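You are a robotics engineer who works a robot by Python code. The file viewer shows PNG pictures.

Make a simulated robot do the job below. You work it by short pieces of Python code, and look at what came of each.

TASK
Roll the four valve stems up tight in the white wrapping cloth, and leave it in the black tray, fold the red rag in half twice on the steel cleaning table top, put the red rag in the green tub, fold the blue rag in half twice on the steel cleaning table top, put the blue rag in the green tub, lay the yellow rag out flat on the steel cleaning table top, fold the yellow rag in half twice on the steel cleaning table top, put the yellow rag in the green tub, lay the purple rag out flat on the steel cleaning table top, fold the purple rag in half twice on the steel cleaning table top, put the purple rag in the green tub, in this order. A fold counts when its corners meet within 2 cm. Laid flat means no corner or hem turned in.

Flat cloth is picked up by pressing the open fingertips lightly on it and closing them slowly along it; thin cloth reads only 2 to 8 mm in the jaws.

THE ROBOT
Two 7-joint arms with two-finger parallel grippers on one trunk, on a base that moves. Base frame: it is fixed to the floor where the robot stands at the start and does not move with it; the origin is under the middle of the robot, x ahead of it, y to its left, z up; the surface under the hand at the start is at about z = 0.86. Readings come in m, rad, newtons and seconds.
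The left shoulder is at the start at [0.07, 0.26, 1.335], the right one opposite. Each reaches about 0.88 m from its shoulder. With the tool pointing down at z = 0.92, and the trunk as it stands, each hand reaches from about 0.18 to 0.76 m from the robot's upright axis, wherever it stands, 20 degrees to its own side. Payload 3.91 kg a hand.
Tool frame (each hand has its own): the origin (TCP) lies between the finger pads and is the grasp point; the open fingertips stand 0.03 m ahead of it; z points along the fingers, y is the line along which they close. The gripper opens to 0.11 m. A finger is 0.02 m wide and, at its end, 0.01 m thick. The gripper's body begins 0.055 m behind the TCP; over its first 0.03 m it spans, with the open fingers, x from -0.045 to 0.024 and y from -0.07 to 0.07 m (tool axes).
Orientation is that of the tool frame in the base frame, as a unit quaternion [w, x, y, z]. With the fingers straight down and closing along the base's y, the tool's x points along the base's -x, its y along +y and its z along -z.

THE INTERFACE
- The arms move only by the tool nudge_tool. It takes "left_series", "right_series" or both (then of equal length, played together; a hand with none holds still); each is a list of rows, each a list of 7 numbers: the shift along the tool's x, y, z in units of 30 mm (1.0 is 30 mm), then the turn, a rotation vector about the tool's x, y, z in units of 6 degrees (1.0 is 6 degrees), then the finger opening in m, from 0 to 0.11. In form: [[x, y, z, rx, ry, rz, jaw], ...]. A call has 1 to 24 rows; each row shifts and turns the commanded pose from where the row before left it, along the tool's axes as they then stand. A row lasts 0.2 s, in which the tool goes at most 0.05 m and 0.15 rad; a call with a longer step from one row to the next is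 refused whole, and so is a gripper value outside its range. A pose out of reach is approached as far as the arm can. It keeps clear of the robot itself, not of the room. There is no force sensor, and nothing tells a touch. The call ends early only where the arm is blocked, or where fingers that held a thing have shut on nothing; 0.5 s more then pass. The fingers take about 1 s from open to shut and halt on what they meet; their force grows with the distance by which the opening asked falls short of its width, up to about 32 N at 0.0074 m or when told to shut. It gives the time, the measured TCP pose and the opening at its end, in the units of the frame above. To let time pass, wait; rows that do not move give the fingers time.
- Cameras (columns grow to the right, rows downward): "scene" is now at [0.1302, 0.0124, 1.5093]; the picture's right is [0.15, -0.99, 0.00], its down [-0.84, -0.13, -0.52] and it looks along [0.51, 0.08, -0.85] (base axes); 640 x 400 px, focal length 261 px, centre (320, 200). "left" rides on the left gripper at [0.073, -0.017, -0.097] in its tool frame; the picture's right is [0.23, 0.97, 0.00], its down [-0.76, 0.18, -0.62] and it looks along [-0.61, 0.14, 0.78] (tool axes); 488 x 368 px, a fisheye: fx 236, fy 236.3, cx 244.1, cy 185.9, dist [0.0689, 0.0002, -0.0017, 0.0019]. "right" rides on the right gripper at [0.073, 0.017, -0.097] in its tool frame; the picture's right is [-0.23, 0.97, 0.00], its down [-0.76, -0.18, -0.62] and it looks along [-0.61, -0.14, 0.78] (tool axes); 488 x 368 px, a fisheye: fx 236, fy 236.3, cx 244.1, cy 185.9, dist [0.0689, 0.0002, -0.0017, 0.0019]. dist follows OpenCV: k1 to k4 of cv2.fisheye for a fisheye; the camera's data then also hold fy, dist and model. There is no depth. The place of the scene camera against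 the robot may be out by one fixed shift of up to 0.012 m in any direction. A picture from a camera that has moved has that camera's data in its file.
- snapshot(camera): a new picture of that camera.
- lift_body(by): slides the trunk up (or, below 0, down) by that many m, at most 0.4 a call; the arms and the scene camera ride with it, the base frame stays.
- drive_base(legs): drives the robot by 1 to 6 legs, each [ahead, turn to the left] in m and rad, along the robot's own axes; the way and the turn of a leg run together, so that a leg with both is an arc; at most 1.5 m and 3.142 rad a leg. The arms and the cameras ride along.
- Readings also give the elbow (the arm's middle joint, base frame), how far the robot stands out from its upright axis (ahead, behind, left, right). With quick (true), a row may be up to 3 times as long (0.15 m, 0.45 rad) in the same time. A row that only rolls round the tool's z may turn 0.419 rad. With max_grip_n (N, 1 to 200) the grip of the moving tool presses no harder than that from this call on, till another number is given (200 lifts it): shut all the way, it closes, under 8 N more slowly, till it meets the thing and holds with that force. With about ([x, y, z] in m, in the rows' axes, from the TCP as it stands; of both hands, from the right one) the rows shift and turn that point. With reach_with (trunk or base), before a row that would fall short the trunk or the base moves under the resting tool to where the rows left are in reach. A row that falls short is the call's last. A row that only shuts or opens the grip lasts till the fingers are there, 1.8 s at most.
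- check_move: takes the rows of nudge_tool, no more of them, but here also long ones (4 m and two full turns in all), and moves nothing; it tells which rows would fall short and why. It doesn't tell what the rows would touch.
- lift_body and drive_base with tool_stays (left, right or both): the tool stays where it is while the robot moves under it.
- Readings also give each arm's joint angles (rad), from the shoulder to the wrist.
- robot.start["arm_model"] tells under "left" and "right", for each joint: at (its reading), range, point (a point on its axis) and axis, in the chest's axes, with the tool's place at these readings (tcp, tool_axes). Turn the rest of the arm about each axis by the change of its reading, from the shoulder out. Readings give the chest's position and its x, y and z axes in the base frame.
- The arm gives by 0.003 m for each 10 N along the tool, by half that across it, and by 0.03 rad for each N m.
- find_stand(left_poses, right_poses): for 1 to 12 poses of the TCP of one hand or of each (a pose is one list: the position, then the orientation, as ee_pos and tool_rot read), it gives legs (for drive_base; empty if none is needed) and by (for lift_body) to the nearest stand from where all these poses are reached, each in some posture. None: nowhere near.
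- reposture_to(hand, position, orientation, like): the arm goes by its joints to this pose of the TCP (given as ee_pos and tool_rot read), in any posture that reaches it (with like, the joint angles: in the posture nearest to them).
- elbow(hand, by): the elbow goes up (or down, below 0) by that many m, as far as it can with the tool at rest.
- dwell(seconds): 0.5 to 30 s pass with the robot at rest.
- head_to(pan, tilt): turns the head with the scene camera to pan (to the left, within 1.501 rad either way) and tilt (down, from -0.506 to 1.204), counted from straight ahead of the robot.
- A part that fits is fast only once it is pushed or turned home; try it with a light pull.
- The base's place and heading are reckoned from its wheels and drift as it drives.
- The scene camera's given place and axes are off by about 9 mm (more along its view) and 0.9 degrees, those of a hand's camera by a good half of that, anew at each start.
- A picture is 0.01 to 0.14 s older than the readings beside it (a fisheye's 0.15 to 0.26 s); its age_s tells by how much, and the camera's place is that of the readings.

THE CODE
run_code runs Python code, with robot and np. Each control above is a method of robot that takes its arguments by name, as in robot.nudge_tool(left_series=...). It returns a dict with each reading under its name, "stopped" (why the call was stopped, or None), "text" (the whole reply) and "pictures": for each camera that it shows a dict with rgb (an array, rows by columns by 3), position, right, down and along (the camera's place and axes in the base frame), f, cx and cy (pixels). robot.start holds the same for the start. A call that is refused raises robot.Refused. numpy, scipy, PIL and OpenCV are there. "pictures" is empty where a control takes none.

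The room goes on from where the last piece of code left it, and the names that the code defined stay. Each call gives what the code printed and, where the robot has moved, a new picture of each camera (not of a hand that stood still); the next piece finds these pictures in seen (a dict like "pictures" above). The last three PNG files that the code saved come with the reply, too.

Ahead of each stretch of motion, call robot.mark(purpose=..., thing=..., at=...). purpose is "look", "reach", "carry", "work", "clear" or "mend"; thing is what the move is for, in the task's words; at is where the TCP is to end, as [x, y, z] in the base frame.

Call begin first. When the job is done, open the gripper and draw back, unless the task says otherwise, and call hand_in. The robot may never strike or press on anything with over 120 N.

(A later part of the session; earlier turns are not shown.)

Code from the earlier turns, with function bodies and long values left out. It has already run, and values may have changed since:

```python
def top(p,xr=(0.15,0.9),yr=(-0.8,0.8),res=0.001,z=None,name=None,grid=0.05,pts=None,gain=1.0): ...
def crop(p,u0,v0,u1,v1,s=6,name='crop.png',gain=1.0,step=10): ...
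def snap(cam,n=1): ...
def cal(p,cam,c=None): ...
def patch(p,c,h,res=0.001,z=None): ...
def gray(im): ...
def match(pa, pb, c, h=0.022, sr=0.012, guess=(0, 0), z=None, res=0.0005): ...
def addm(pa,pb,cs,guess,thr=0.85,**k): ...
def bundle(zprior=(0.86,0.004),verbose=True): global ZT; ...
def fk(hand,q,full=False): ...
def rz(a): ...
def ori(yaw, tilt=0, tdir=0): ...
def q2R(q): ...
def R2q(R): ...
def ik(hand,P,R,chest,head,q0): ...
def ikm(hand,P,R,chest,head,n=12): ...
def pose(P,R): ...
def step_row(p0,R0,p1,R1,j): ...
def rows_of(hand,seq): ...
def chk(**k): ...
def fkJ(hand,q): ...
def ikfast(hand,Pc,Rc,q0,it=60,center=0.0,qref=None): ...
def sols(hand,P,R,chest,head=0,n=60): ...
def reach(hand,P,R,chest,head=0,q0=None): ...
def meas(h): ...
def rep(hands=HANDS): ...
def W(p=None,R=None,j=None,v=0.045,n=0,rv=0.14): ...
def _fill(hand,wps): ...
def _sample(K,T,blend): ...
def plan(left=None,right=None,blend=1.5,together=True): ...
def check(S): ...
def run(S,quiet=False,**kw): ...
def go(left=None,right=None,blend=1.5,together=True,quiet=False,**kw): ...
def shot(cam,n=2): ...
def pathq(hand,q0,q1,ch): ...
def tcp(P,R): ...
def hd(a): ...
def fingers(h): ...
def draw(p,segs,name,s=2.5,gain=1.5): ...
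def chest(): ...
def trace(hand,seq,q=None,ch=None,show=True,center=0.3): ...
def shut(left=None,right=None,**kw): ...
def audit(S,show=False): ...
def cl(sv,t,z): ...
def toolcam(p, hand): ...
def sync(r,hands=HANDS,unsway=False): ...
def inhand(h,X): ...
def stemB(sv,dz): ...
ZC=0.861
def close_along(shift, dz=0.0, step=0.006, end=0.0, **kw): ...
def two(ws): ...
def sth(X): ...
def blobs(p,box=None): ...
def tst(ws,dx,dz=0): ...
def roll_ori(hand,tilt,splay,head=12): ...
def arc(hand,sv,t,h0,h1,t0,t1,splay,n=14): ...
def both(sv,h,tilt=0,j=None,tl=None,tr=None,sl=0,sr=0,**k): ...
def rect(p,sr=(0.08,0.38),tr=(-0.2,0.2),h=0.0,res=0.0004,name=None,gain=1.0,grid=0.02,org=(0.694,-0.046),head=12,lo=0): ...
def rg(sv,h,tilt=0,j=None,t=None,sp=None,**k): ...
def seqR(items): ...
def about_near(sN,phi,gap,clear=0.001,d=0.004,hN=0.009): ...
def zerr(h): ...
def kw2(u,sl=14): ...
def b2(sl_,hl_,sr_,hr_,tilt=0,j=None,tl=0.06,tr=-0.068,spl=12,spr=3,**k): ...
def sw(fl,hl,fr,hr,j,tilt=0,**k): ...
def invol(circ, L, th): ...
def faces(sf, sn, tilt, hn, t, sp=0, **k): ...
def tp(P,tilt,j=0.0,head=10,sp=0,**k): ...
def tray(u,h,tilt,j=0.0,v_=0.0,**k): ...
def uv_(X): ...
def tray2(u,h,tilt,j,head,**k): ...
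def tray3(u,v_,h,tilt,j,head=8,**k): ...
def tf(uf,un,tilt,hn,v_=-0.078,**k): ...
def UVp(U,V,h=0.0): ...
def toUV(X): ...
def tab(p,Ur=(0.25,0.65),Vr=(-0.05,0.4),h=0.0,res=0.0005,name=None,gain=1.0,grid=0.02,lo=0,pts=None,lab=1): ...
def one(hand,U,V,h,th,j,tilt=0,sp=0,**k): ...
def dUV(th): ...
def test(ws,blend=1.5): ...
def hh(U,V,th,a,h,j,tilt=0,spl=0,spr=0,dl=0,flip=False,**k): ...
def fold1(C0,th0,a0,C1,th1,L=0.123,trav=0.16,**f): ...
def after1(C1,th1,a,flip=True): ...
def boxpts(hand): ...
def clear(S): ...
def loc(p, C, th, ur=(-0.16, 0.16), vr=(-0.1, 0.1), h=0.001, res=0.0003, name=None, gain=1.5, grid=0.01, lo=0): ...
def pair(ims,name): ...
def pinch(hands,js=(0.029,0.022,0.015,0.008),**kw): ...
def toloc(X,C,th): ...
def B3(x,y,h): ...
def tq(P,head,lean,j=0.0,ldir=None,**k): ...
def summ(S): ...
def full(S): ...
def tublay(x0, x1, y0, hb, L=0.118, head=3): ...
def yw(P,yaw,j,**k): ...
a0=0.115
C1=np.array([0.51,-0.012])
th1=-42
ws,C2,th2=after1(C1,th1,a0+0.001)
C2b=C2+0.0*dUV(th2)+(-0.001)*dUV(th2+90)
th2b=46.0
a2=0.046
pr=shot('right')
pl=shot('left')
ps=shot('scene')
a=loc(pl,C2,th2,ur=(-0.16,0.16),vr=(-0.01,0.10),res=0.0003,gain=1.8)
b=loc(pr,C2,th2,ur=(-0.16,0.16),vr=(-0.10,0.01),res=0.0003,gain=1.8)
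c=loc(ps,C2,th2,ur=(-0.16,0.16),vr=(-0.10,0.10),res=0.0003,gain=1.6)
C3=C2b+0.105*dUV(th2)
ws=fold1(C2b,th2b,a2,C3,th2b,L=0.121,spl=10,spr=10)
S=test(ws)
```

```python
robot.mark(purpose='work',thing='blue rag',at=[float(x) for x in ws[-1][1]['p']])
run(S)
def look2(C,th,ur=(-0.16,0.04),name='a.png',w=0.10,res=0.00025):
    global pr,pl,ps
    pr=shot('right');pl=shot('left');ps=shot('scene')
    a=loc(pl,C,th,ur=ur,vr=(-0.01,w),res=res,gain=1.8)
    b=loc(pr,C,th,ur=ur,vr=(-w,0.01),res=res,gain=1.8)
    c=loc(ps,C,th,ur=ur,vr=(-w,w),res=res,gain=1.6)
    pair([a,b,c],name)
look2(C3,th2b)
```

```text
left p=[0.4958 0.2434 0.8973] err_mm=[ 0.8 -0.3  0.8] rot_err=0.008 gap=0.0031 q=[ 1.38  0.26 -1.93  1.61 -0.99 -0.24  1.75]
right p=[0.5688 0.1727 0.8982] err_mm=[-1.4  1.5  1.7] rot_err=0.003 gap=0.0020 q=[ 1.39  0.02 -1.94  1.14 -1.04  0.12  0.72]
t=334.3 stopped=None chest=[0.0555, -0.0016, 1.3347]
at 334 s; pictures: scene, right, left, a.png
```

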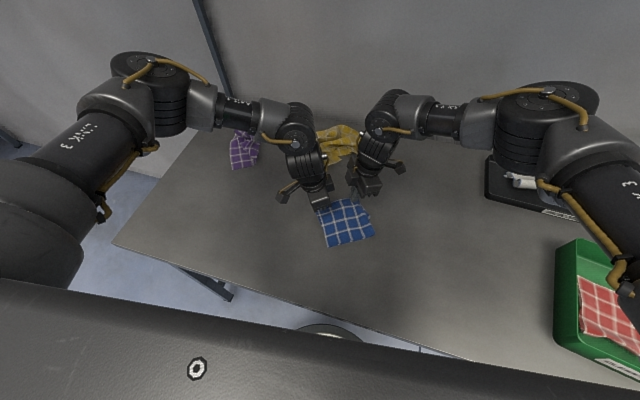

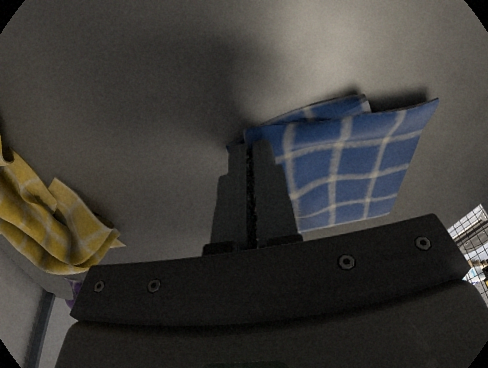

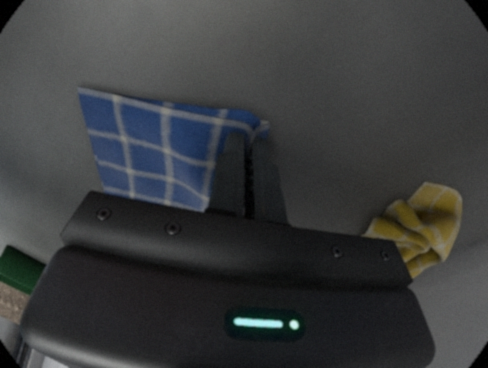

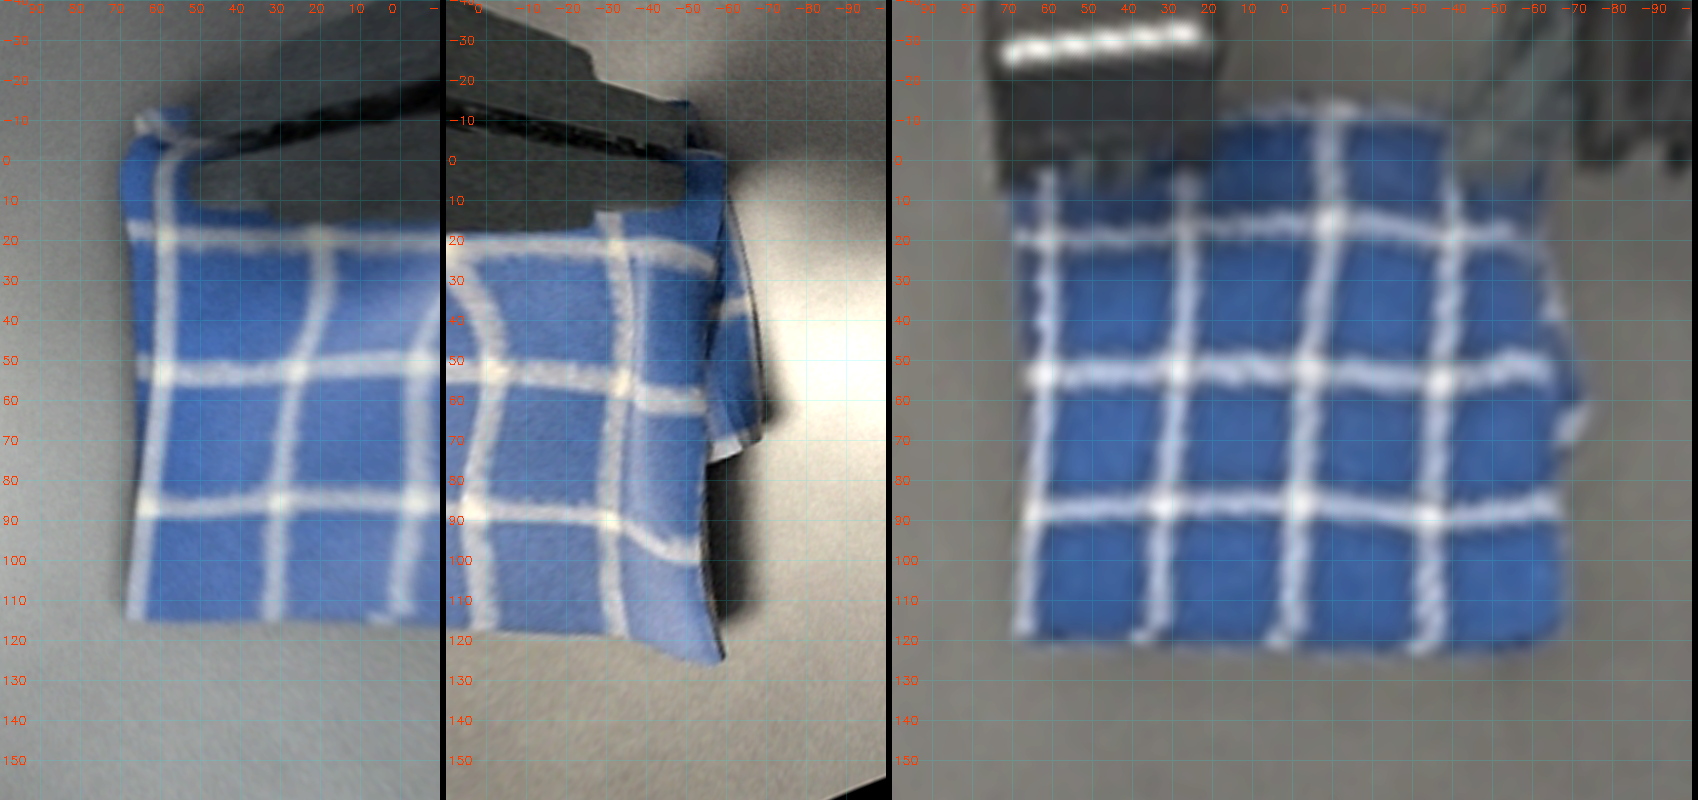

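```python
crop(pr,210,80,450,200,s=6,name='a.png',gain=2.2,step=20)
crop(pl,60,70,300,190,s=6,name='b.png',gain=2.2,step=20)
crop(ps,305,185,390,255,s=14,name='c.png',gain=1.8,step=10)
print(toloc(pr['position'],C3,th2b),toloc(pl['position'],C3,th2b))
```

```text
[-0.0128 -0.1374  0.1143] [-0.0158  0.1431  0.1254]
at 334 s; pictures: a.png, b.png, c.png
```

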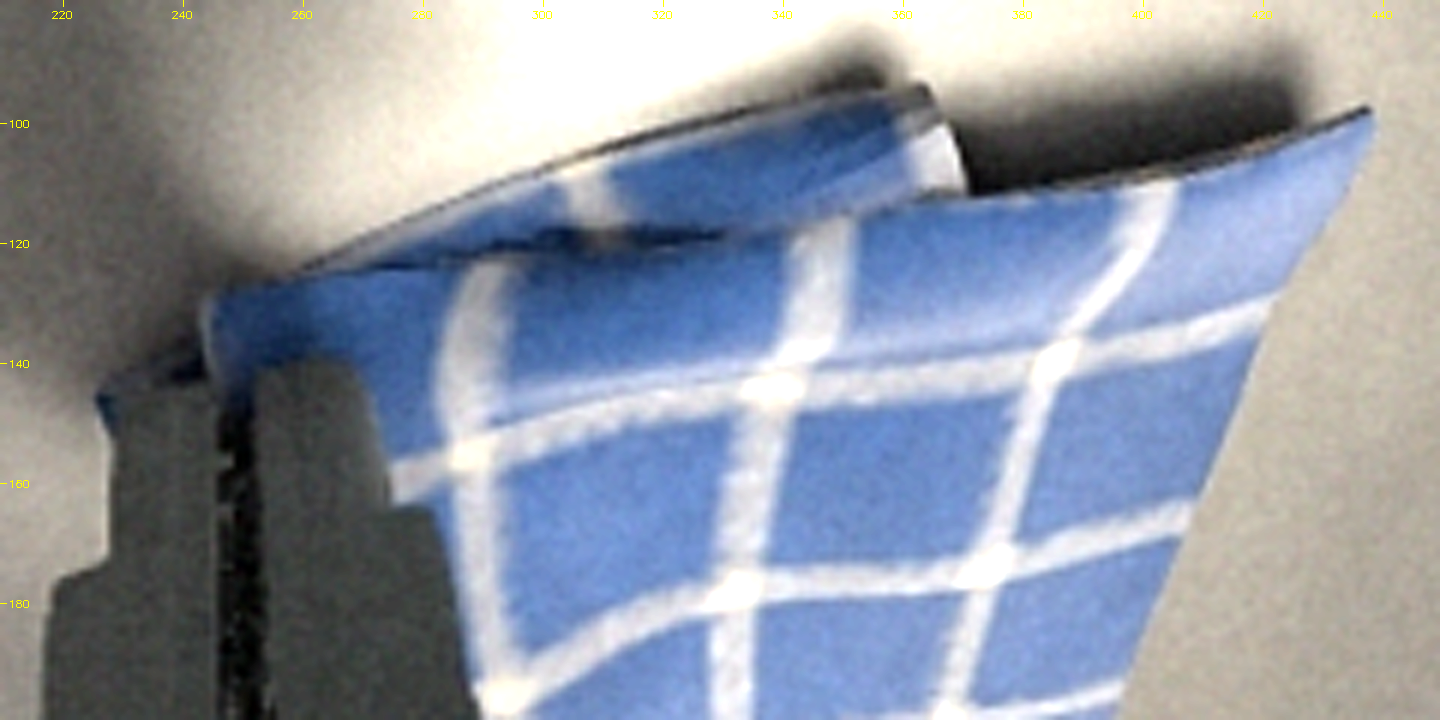

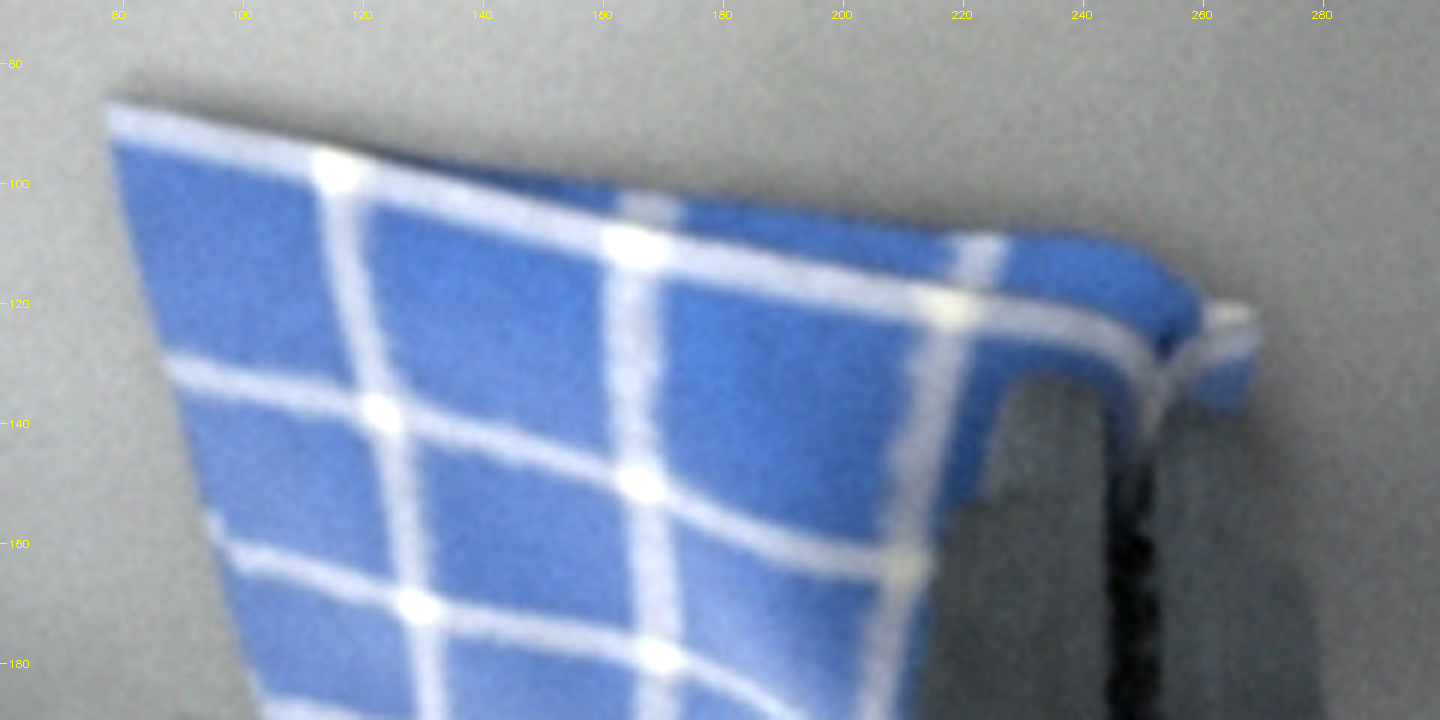

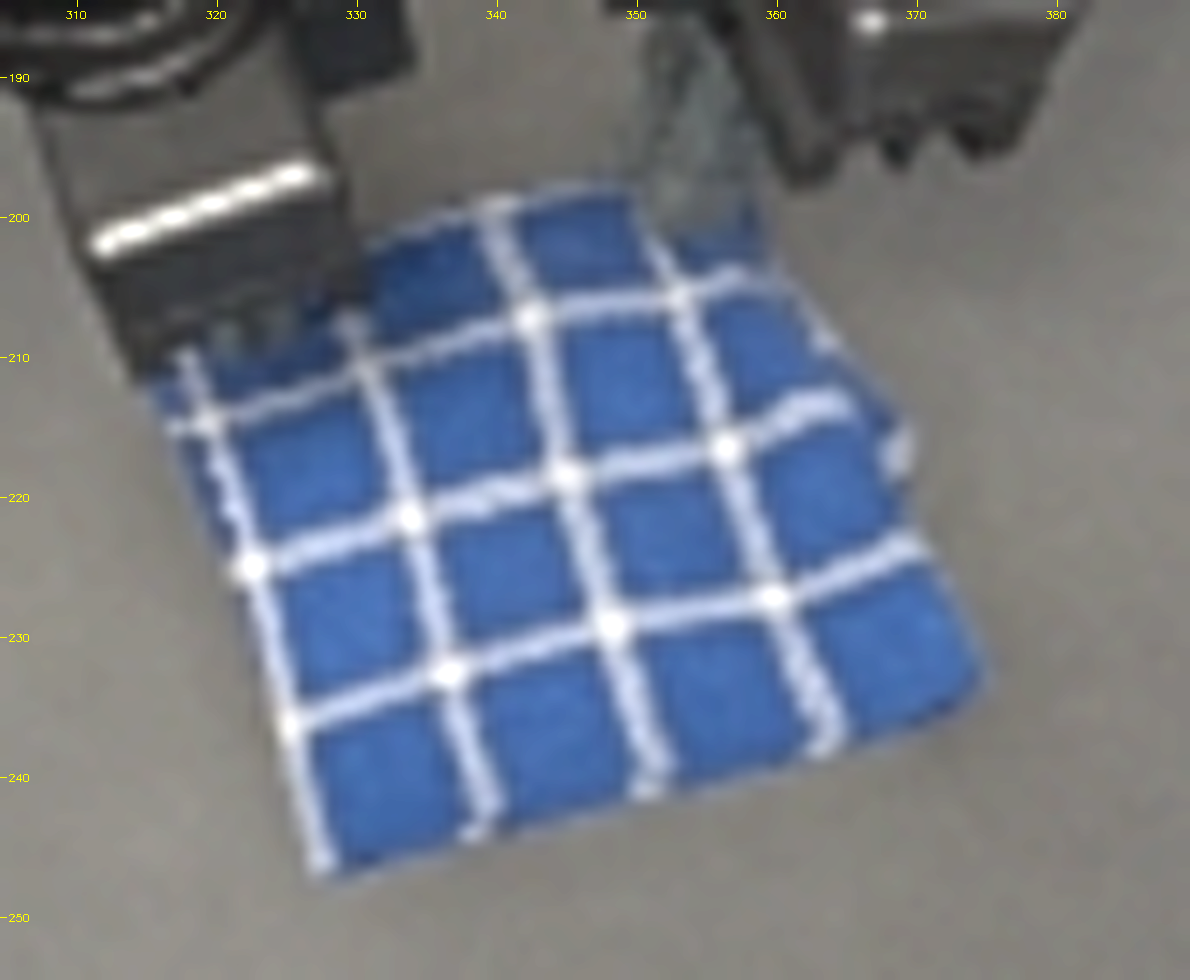

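```python
f_=dUV(th2b);l_=dUV(th2b+90)
def Hh(C,th,f,l,h,tilt=0,a=0.047,j=0,**k): return hh(*(np.array(C)+f*dUV(th)+l*dUV(th+90)),th,a,h,j,tilt=tilt,spl=10,spr=10,**k)
up=[Hh(C3,th2b,-0.004,0,0.025,v=0.015),Hh(C3,th2b,-0.09,-0.01,0.12,tilt=-5,v=0.03),Hh(C3,th2b,-0.195,-0.03,0.145,tilt=-12,v=0.03)]
def lay2(C,th,l=0.0,t0=-12,t1=-22,L=0.121,**k):
    return [Hh(C,th,-0.165,l,L+0.002,tilt=t0,v=0.018,**k),Hh(C,th,-0.115,l,L-0.018,tilt=t0-3,v=0.022,**k),Hh(C,th,-0.06,l,0.058,tilt=t1+3,v=0.022,**k),Hh(C,th,-0.018,l,0.02,tilt=t1,v=0.02,**k),Hh(C,th,0,l,0.010,tilt=t1,v=0.012,**k)]
C4=C3-0.01*f_-0.03*l_
S=test(up+lay2(C4,th2b));summ(S);print(clear(S).min())
```

```text
left rows 23 min elbow 1.22 max step 0.10 max err 0.0000 q2min 0.04 q5min -1.06
right rows 23 min elbow 0.38 max step 0.30 max err 0.0290 q2min -0.35 q5min -1.22
right hand would fall short: row 22, 23 (row 22: joint 3 at its end (1 is at the shoulder); short by 0.011 m and 0.0 rad; another posture of the arm reaches the last pose; with reach_with the robot looks for a place from which the rows are in reach)
left q7 range 1.56 2.45 q4 max 2.07 end [ 1.35  0.18 -1.89  1.22 -1.01  0.3   1.56]
right q7 range 0.45 1.25 q4 max 2.04 end [ 1.33 -0.35 -2.55  0.38 -1.22  1.05  0.45]
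left 23 min [ 1.35  0.04 -1.92  1.22 -1.06 -0.25  1.56] max [ 1.66  0.27 -1.86  2.07 -1.    0.3   2.45] step 0.10 err 0.0000
right 23 min [ 1.33 -0.35 -2.55  0.38 -1.22  0.11  0.45] max [ 1.76  0.33 -1.93  2.04 -0.95  1.05  1.25] step 0.30 err 0.0290
0.035
at 334 s; pictures: scene
```

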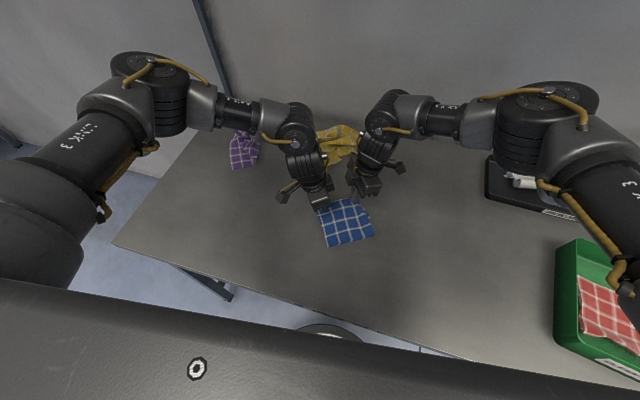

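```python
C4=np.array([0.535,0.05]);th4=25.0
up=[Hh(C3,th2b,-0.004,0,0.025,v=0.015),Hh(C3,th2b-2,-0.085,-0.005,0.125,tilt=-5,v=0.03),Hh(C4,th4,-0.19,0,0.145,tilt=-12,v=0.03)]
S=test(up+lay2(C4,th4));summ(S);print(clear(S).min())
assert 'short' not in check(S)
robot.mark(purpose='mend',thing='blue rag',at=[float(x) for x in lay2(C4,th4)[-1][1]['p']])
go(**two(up))
pr=shot('right');pl=shot('left');ps=shot('scene')
crop(pr,130,40,390,240,s=5,name='a.png',gain=2.0,step=20)
crop(pl,120,40,380,240,s=5,name='b.png',gain=2.0,step=20)
```

```text
left rows 25 min elbow 1.17 max step 0.12 max err 0.0000 q2min 0.06 q5min -1.06
right rows 25 min elbow 1.10 max step 0.15 max err 0.0000 q2min 0.02 q5min -1.06
every row is in reach
left q7 range 1.27 2.18 q4 max 2.26 end [ 1.41  0.06 -2.03  1.17 -1.03  0.44  1.27]
right q7 range 0.72 1.91 q4 max 2.29 end [ 1.43  0.02 -2.12  1.1  -1.05  0.53  1.09]
left 25 min [ 1.36  0.06 -2.03  1.17 -1.06 -0.25  1.27] max [ 1.69  0.27 -1.87  2.26 -0.98  0.44  2.18] step 0.12 err 0.0000
right 25 min [ 1.39  0.02 -2.12  1.1  -1.06  0.    0.72] max [ 1.71  0.26 -1.93  2.29 -0.99  0.53  1.91] step 0.15 err 0.0000
0.033
left p=[0.325  0.1294 1.034 ] err_mm=[ 0.8 -0.4 -0.9] rot_err=0.005 gap=0.0031 q=[ 1.56  0.15 -1.76  2.28 -1.17 -0.06  2.19]
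right p=[0.368  0.0359 1.0345] err_mm=[-0.3  0.8 -0.4] rot_err=0.004 gap=0.0020 q=[ 1.56  0.28 -1.76  2.32 -1.2  -0.01  1.96]
t=337.4 stopped=None chest=[0.0564, -0.0011, 1.3362]
at 338 s; pictures: scene, right, left, a.png, b.png
```

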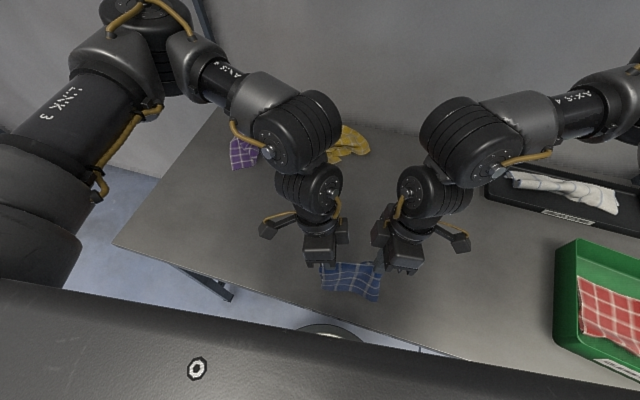

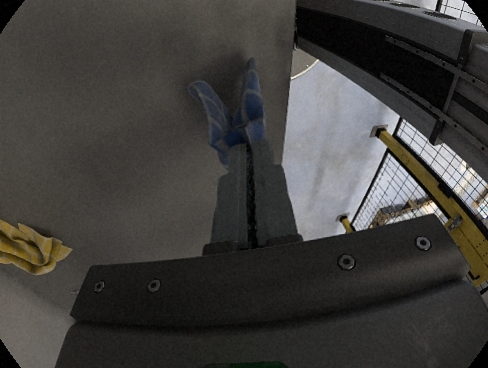

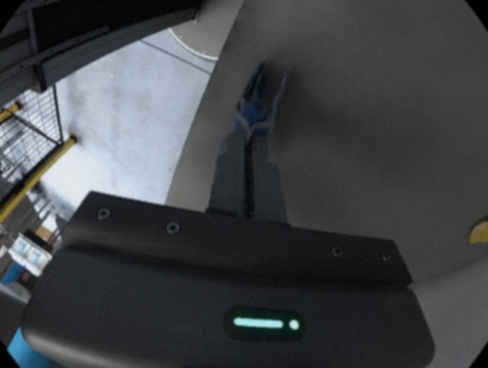

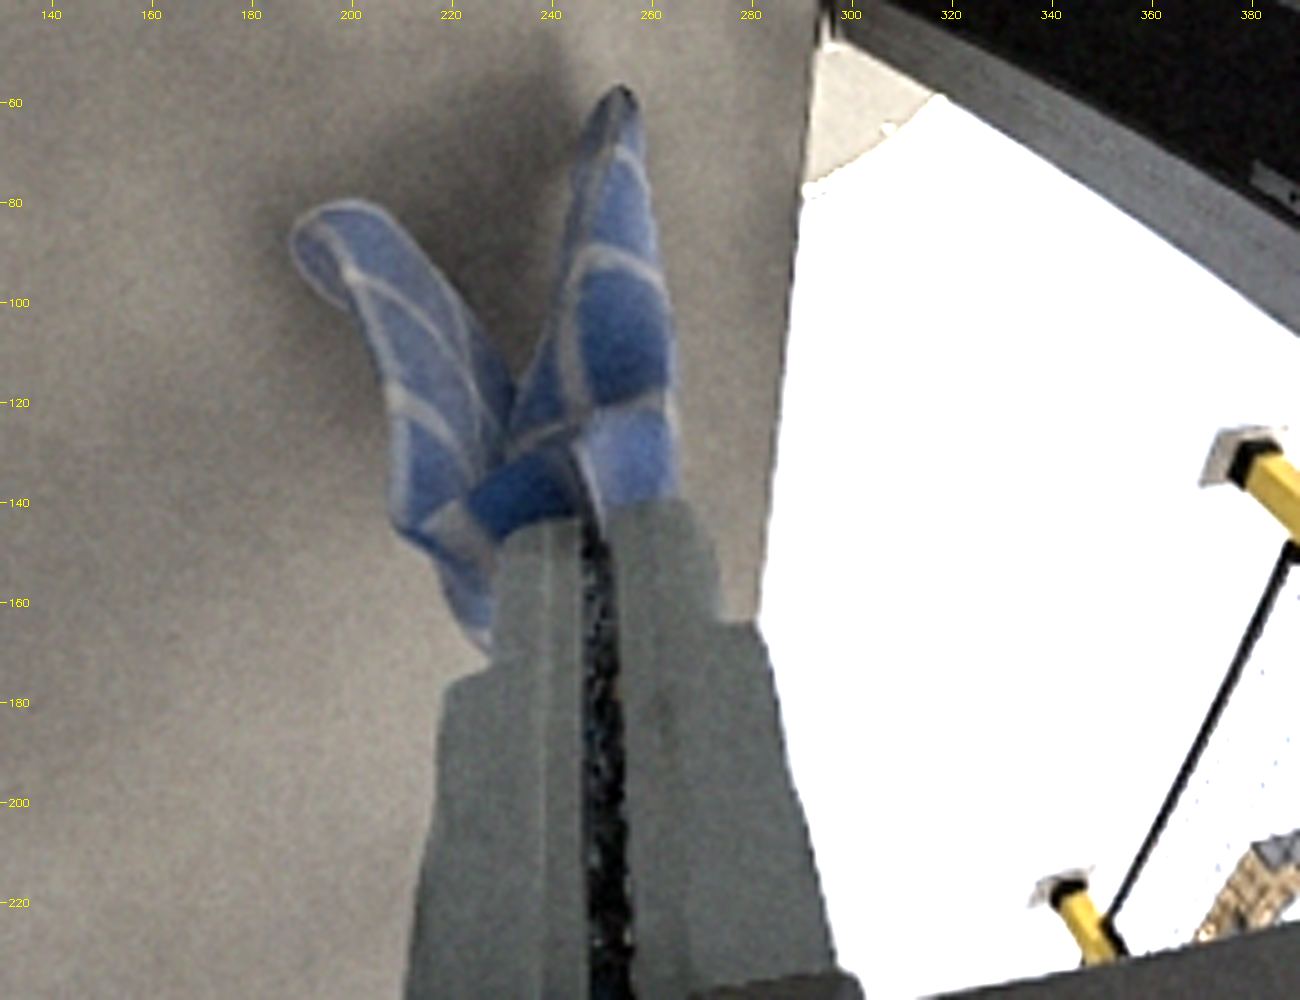

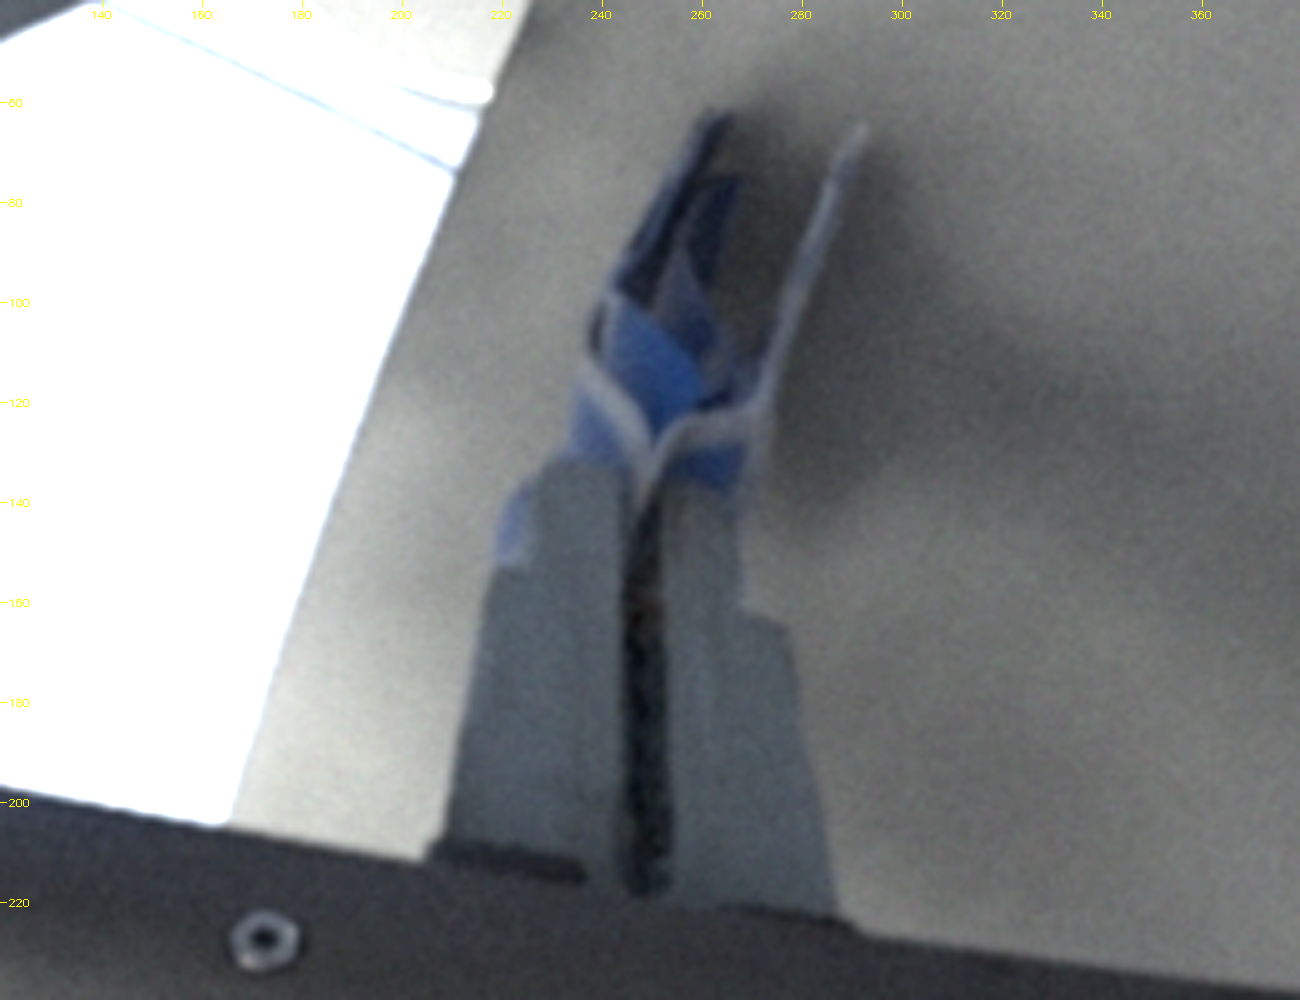

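```python
def lay3(C,th,t0=-12,t1=-33,L=0.121,f0=-0.19,**k):
    return [Hh(C,th,f0+0.022,0,L-0.002,tilt=t0-3,v=0.015,**k),Hh(C,th,f0+0.065,0,L-0.024,tilt=t0-10,v=0.02,**k),Hh(C,th,f0+0.115,0,0.056,tilt=t1+3,v=0.02,**k),Hh(C,th,f0+0.155,0,0.026,tilt=t1,v=0.016,**k),Hh(C,th,f0+0.195,0,0.014,tilt=t1,v=0.012,**k)]
ws=lay3(C4,th4)
S=test(ws);summ(S);print(clear(S).min())
for h in S:
    B=boxpts(h);print(h,'lowest body point h',min((p+B@R.T)[:,2].min() for p,R,j in S[h])-ZC)
```

```text
left rows 17 min elbow 0.89 max step 0.12 max err 0.0000 q2min -0.08 q5min -1.01
right rows 17 min elbow 0.82 max step 0.13 max err 0.0000 q2min -0.16 q5min -1.03
every row is in reach
left q7 range 1.24 2.17 q4 max 2.26 end [ 1.42 -0.08 -2.31  0.89 -0.93  0.9   1.24]
right q7 range 1.11 1.93 q4 max 2.30 end [ 1.45 -0.16 -2.51  0.82 -0.83  1.06  1.16]
left 17 min [ 1.42 -0.08 -2.31  0.89 -1.01 -0.05  1.24] max [ 1.67  0.21 -1.91  2.26 -0.93  0.9   2.17] step 0.12 err 0.0000
right 17 min [ 1.45 -0.16 -2.51  0.82 -1.03  0.    1.11] max [ 1.68  0.27 -1.94  2.3  -0.83  1.06  1.93] step 0.13 err 0.0000
0.035
left lowest body point h -0.003795507208317228
right lowest body point h -0.003795507208317228
at 338 s; pictures: scene
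```

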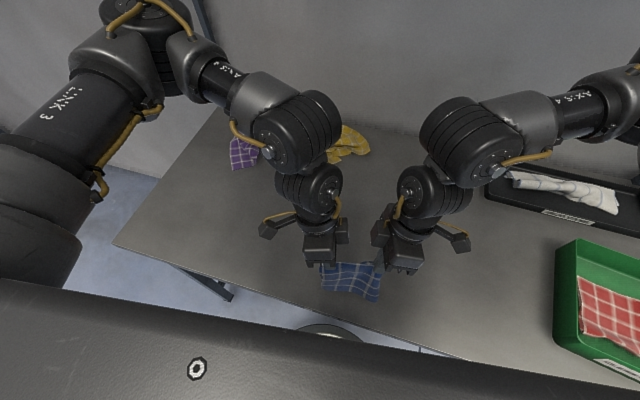

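```python
ws=lay3(C4,th4,t1=-31);ws[-1]=Hh(C4,th4,0.0,0,0.014,tilt=-31,v=0.012)
go(**two(ws))
look2(C4,th4)
crop(pr,210,60,450,200,s=6,name='b.png',gain=2.2,step=20)
crop(pl,60,50,300,190,s=6,name='c.png',gain=2.2,step=20)
```

```text
left p=[0.5057 0.2134 0.8999] err_mm=[ 1.1 -0.5 -0.4] rot_err=0.002 gap=0.0031 q=[ 1.38 -0.05 -2.1   0.88 -1.14  0.72  1.11]
right p=[0.5483 0.1201 0.9001] err_mm=[-0.5  0.8 -0.2] rot_err=0.004 gap=0.0020 q=[ 1.38 -0.14 -2.24  0.73 -1.2   0.86  0.86]
t=341.7 stopped=None chest=[0.0563, -0.0015, 1.3362]
at 342 s; pictures: scene, right, left, a.png, b.png, c.png
```

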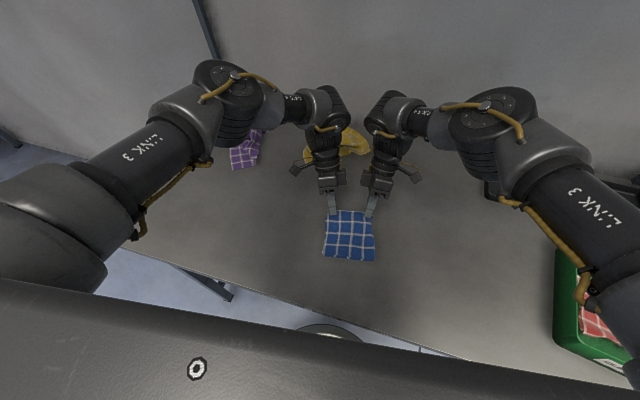

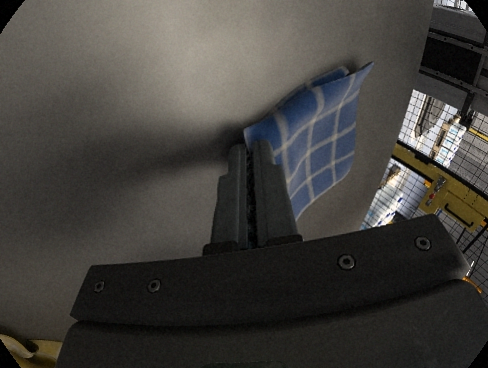

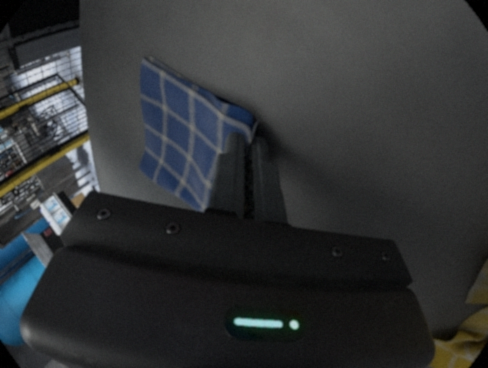

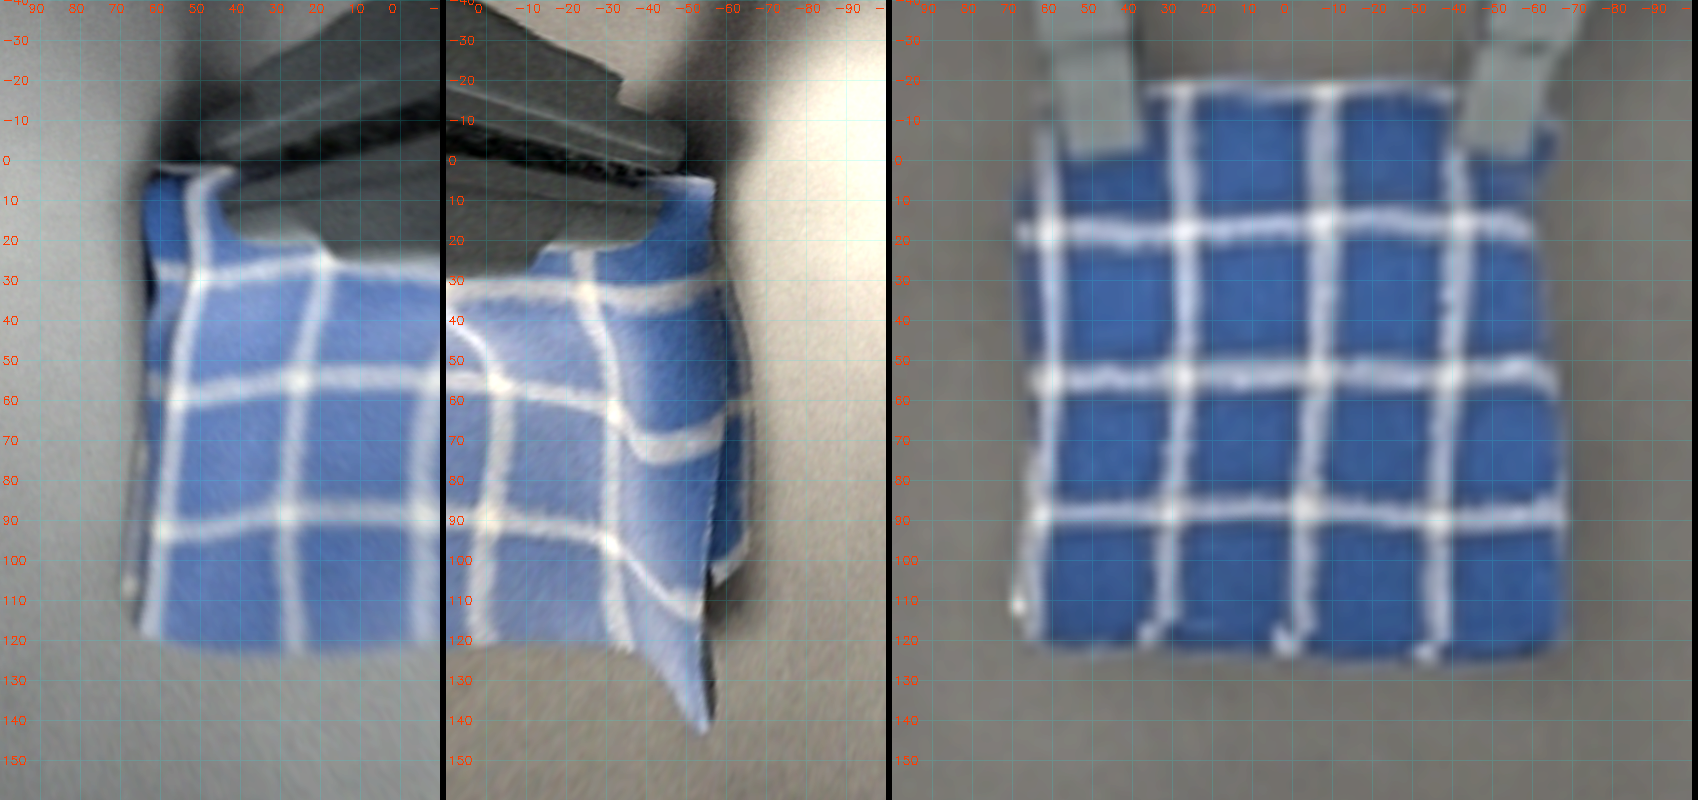

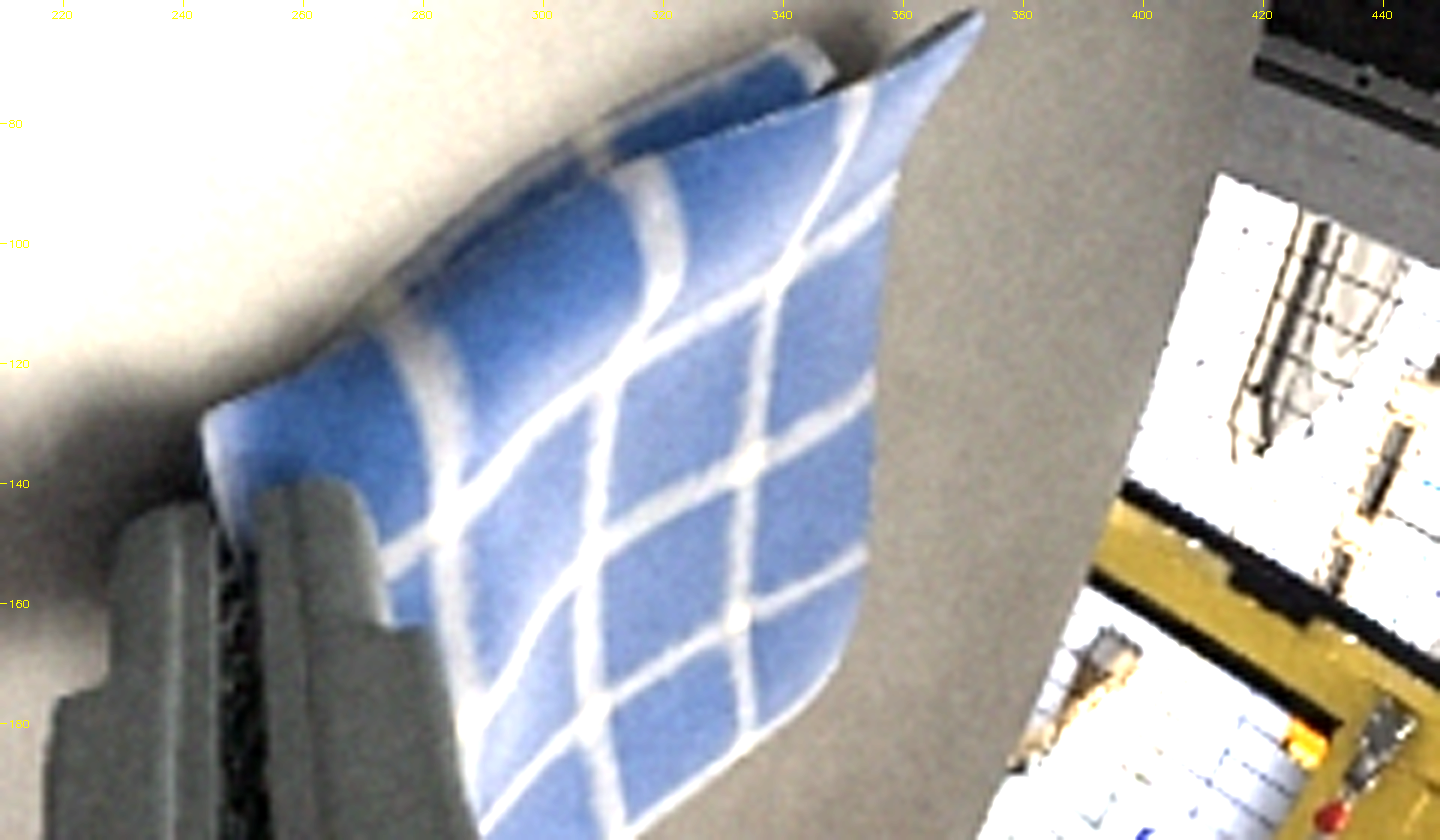

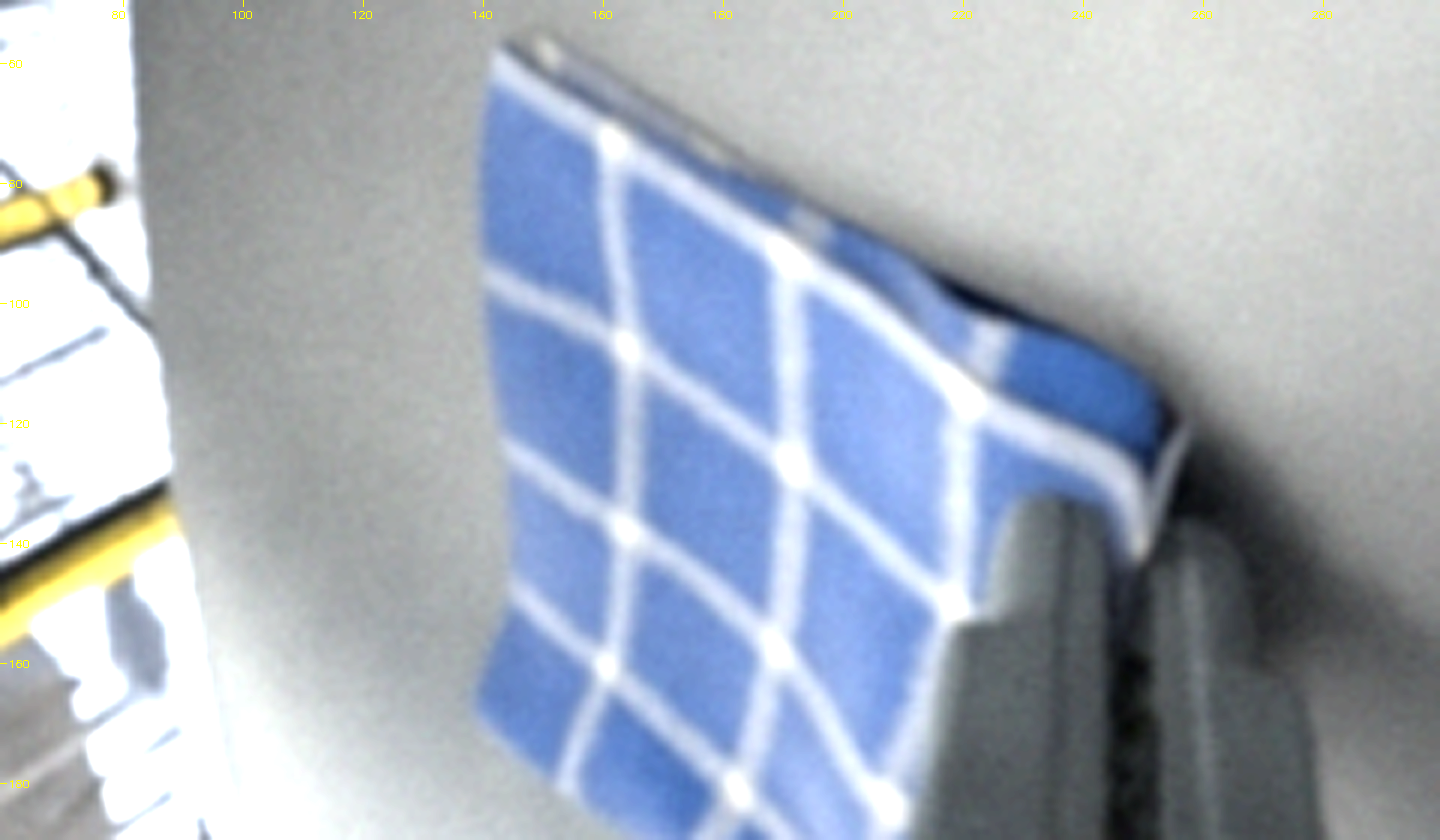

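```python
ws=[Hh(C4,th4,0.012,0,0.010,tilt=-26,v=0.008),Hh(C4,th4,0.017,0,0.011,tilt=-24,j=0.012,n=1.5),Hh(C4,th4,0.030,0,0.012,tilt=-20,j=0.023,n=2.5),Hh(C4,th4,0.036,0,0.045,tilt=-8,j=0.03,v=0.02)]
S=test(ws);print(clear(S).min())
robot.mark(purpose='clear',thing='blue rag',at=[float(x) for x in ws[-1][1]['p']])
run(S)
look2(C4,th4,ur=(-0.14,0.06))
crop(pr,210,60,450,200,s=6,name='b.png',gain=2.2,step=20)
crop(pl,60,50,300,190,s=6,name='c.png',gain=2.2,step=20)
print(toloc(pr['position'],C4,th4),toloc(pl['position'],C4,th4),toloc(ps['position'],C4,th4))
```

```text
left rows 9 min elbow 0.96 max step 0.15 max err 0.0000 q2min -0.03 q5min -1.04
right rows 9 min elbow 0.88 max step 0.17 max err 0.0000 q2min -0.11 q5min -1.04
every row is in reach
left q7 range 1.21 1.34 q4 max 1.37 end [ 1.47  0.14 -1.94  1.37 -1.04  0.15  1.34]
right q7 range 1.04 1.16 q4 max 1.32 end [ 1.49  0.13 -1.98  1.32 -1.04  0.22  1.16]
0.035
left p=[0.5282 0.2246 0.9354] err_mm=[1.  0.2 0.1] rot_err=0.002 gap=0.0292 q=[ 1.49  0.14 -1.97  1.38 -1.01  0.17  1.36]
right p=[0.5712 0.131  0.9348] err_mm=[-0.1  1.2 -0.5] rot_err=0.005 gap=0.0292 q=[ 1.48  0.13 -1.96  1.31 -1.06  0.21  1.15]
t=344.0 stopped=None chest=[0.0567, -0.0011, 1.3351]
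[ 0.0383 -0.1385  0.1522] [0.0373 0.1428 0.1653] [-0.3524  0.0507  0.6516]
at 344 s; pictures: scene, right, left, a.png, b.png, c.png
```

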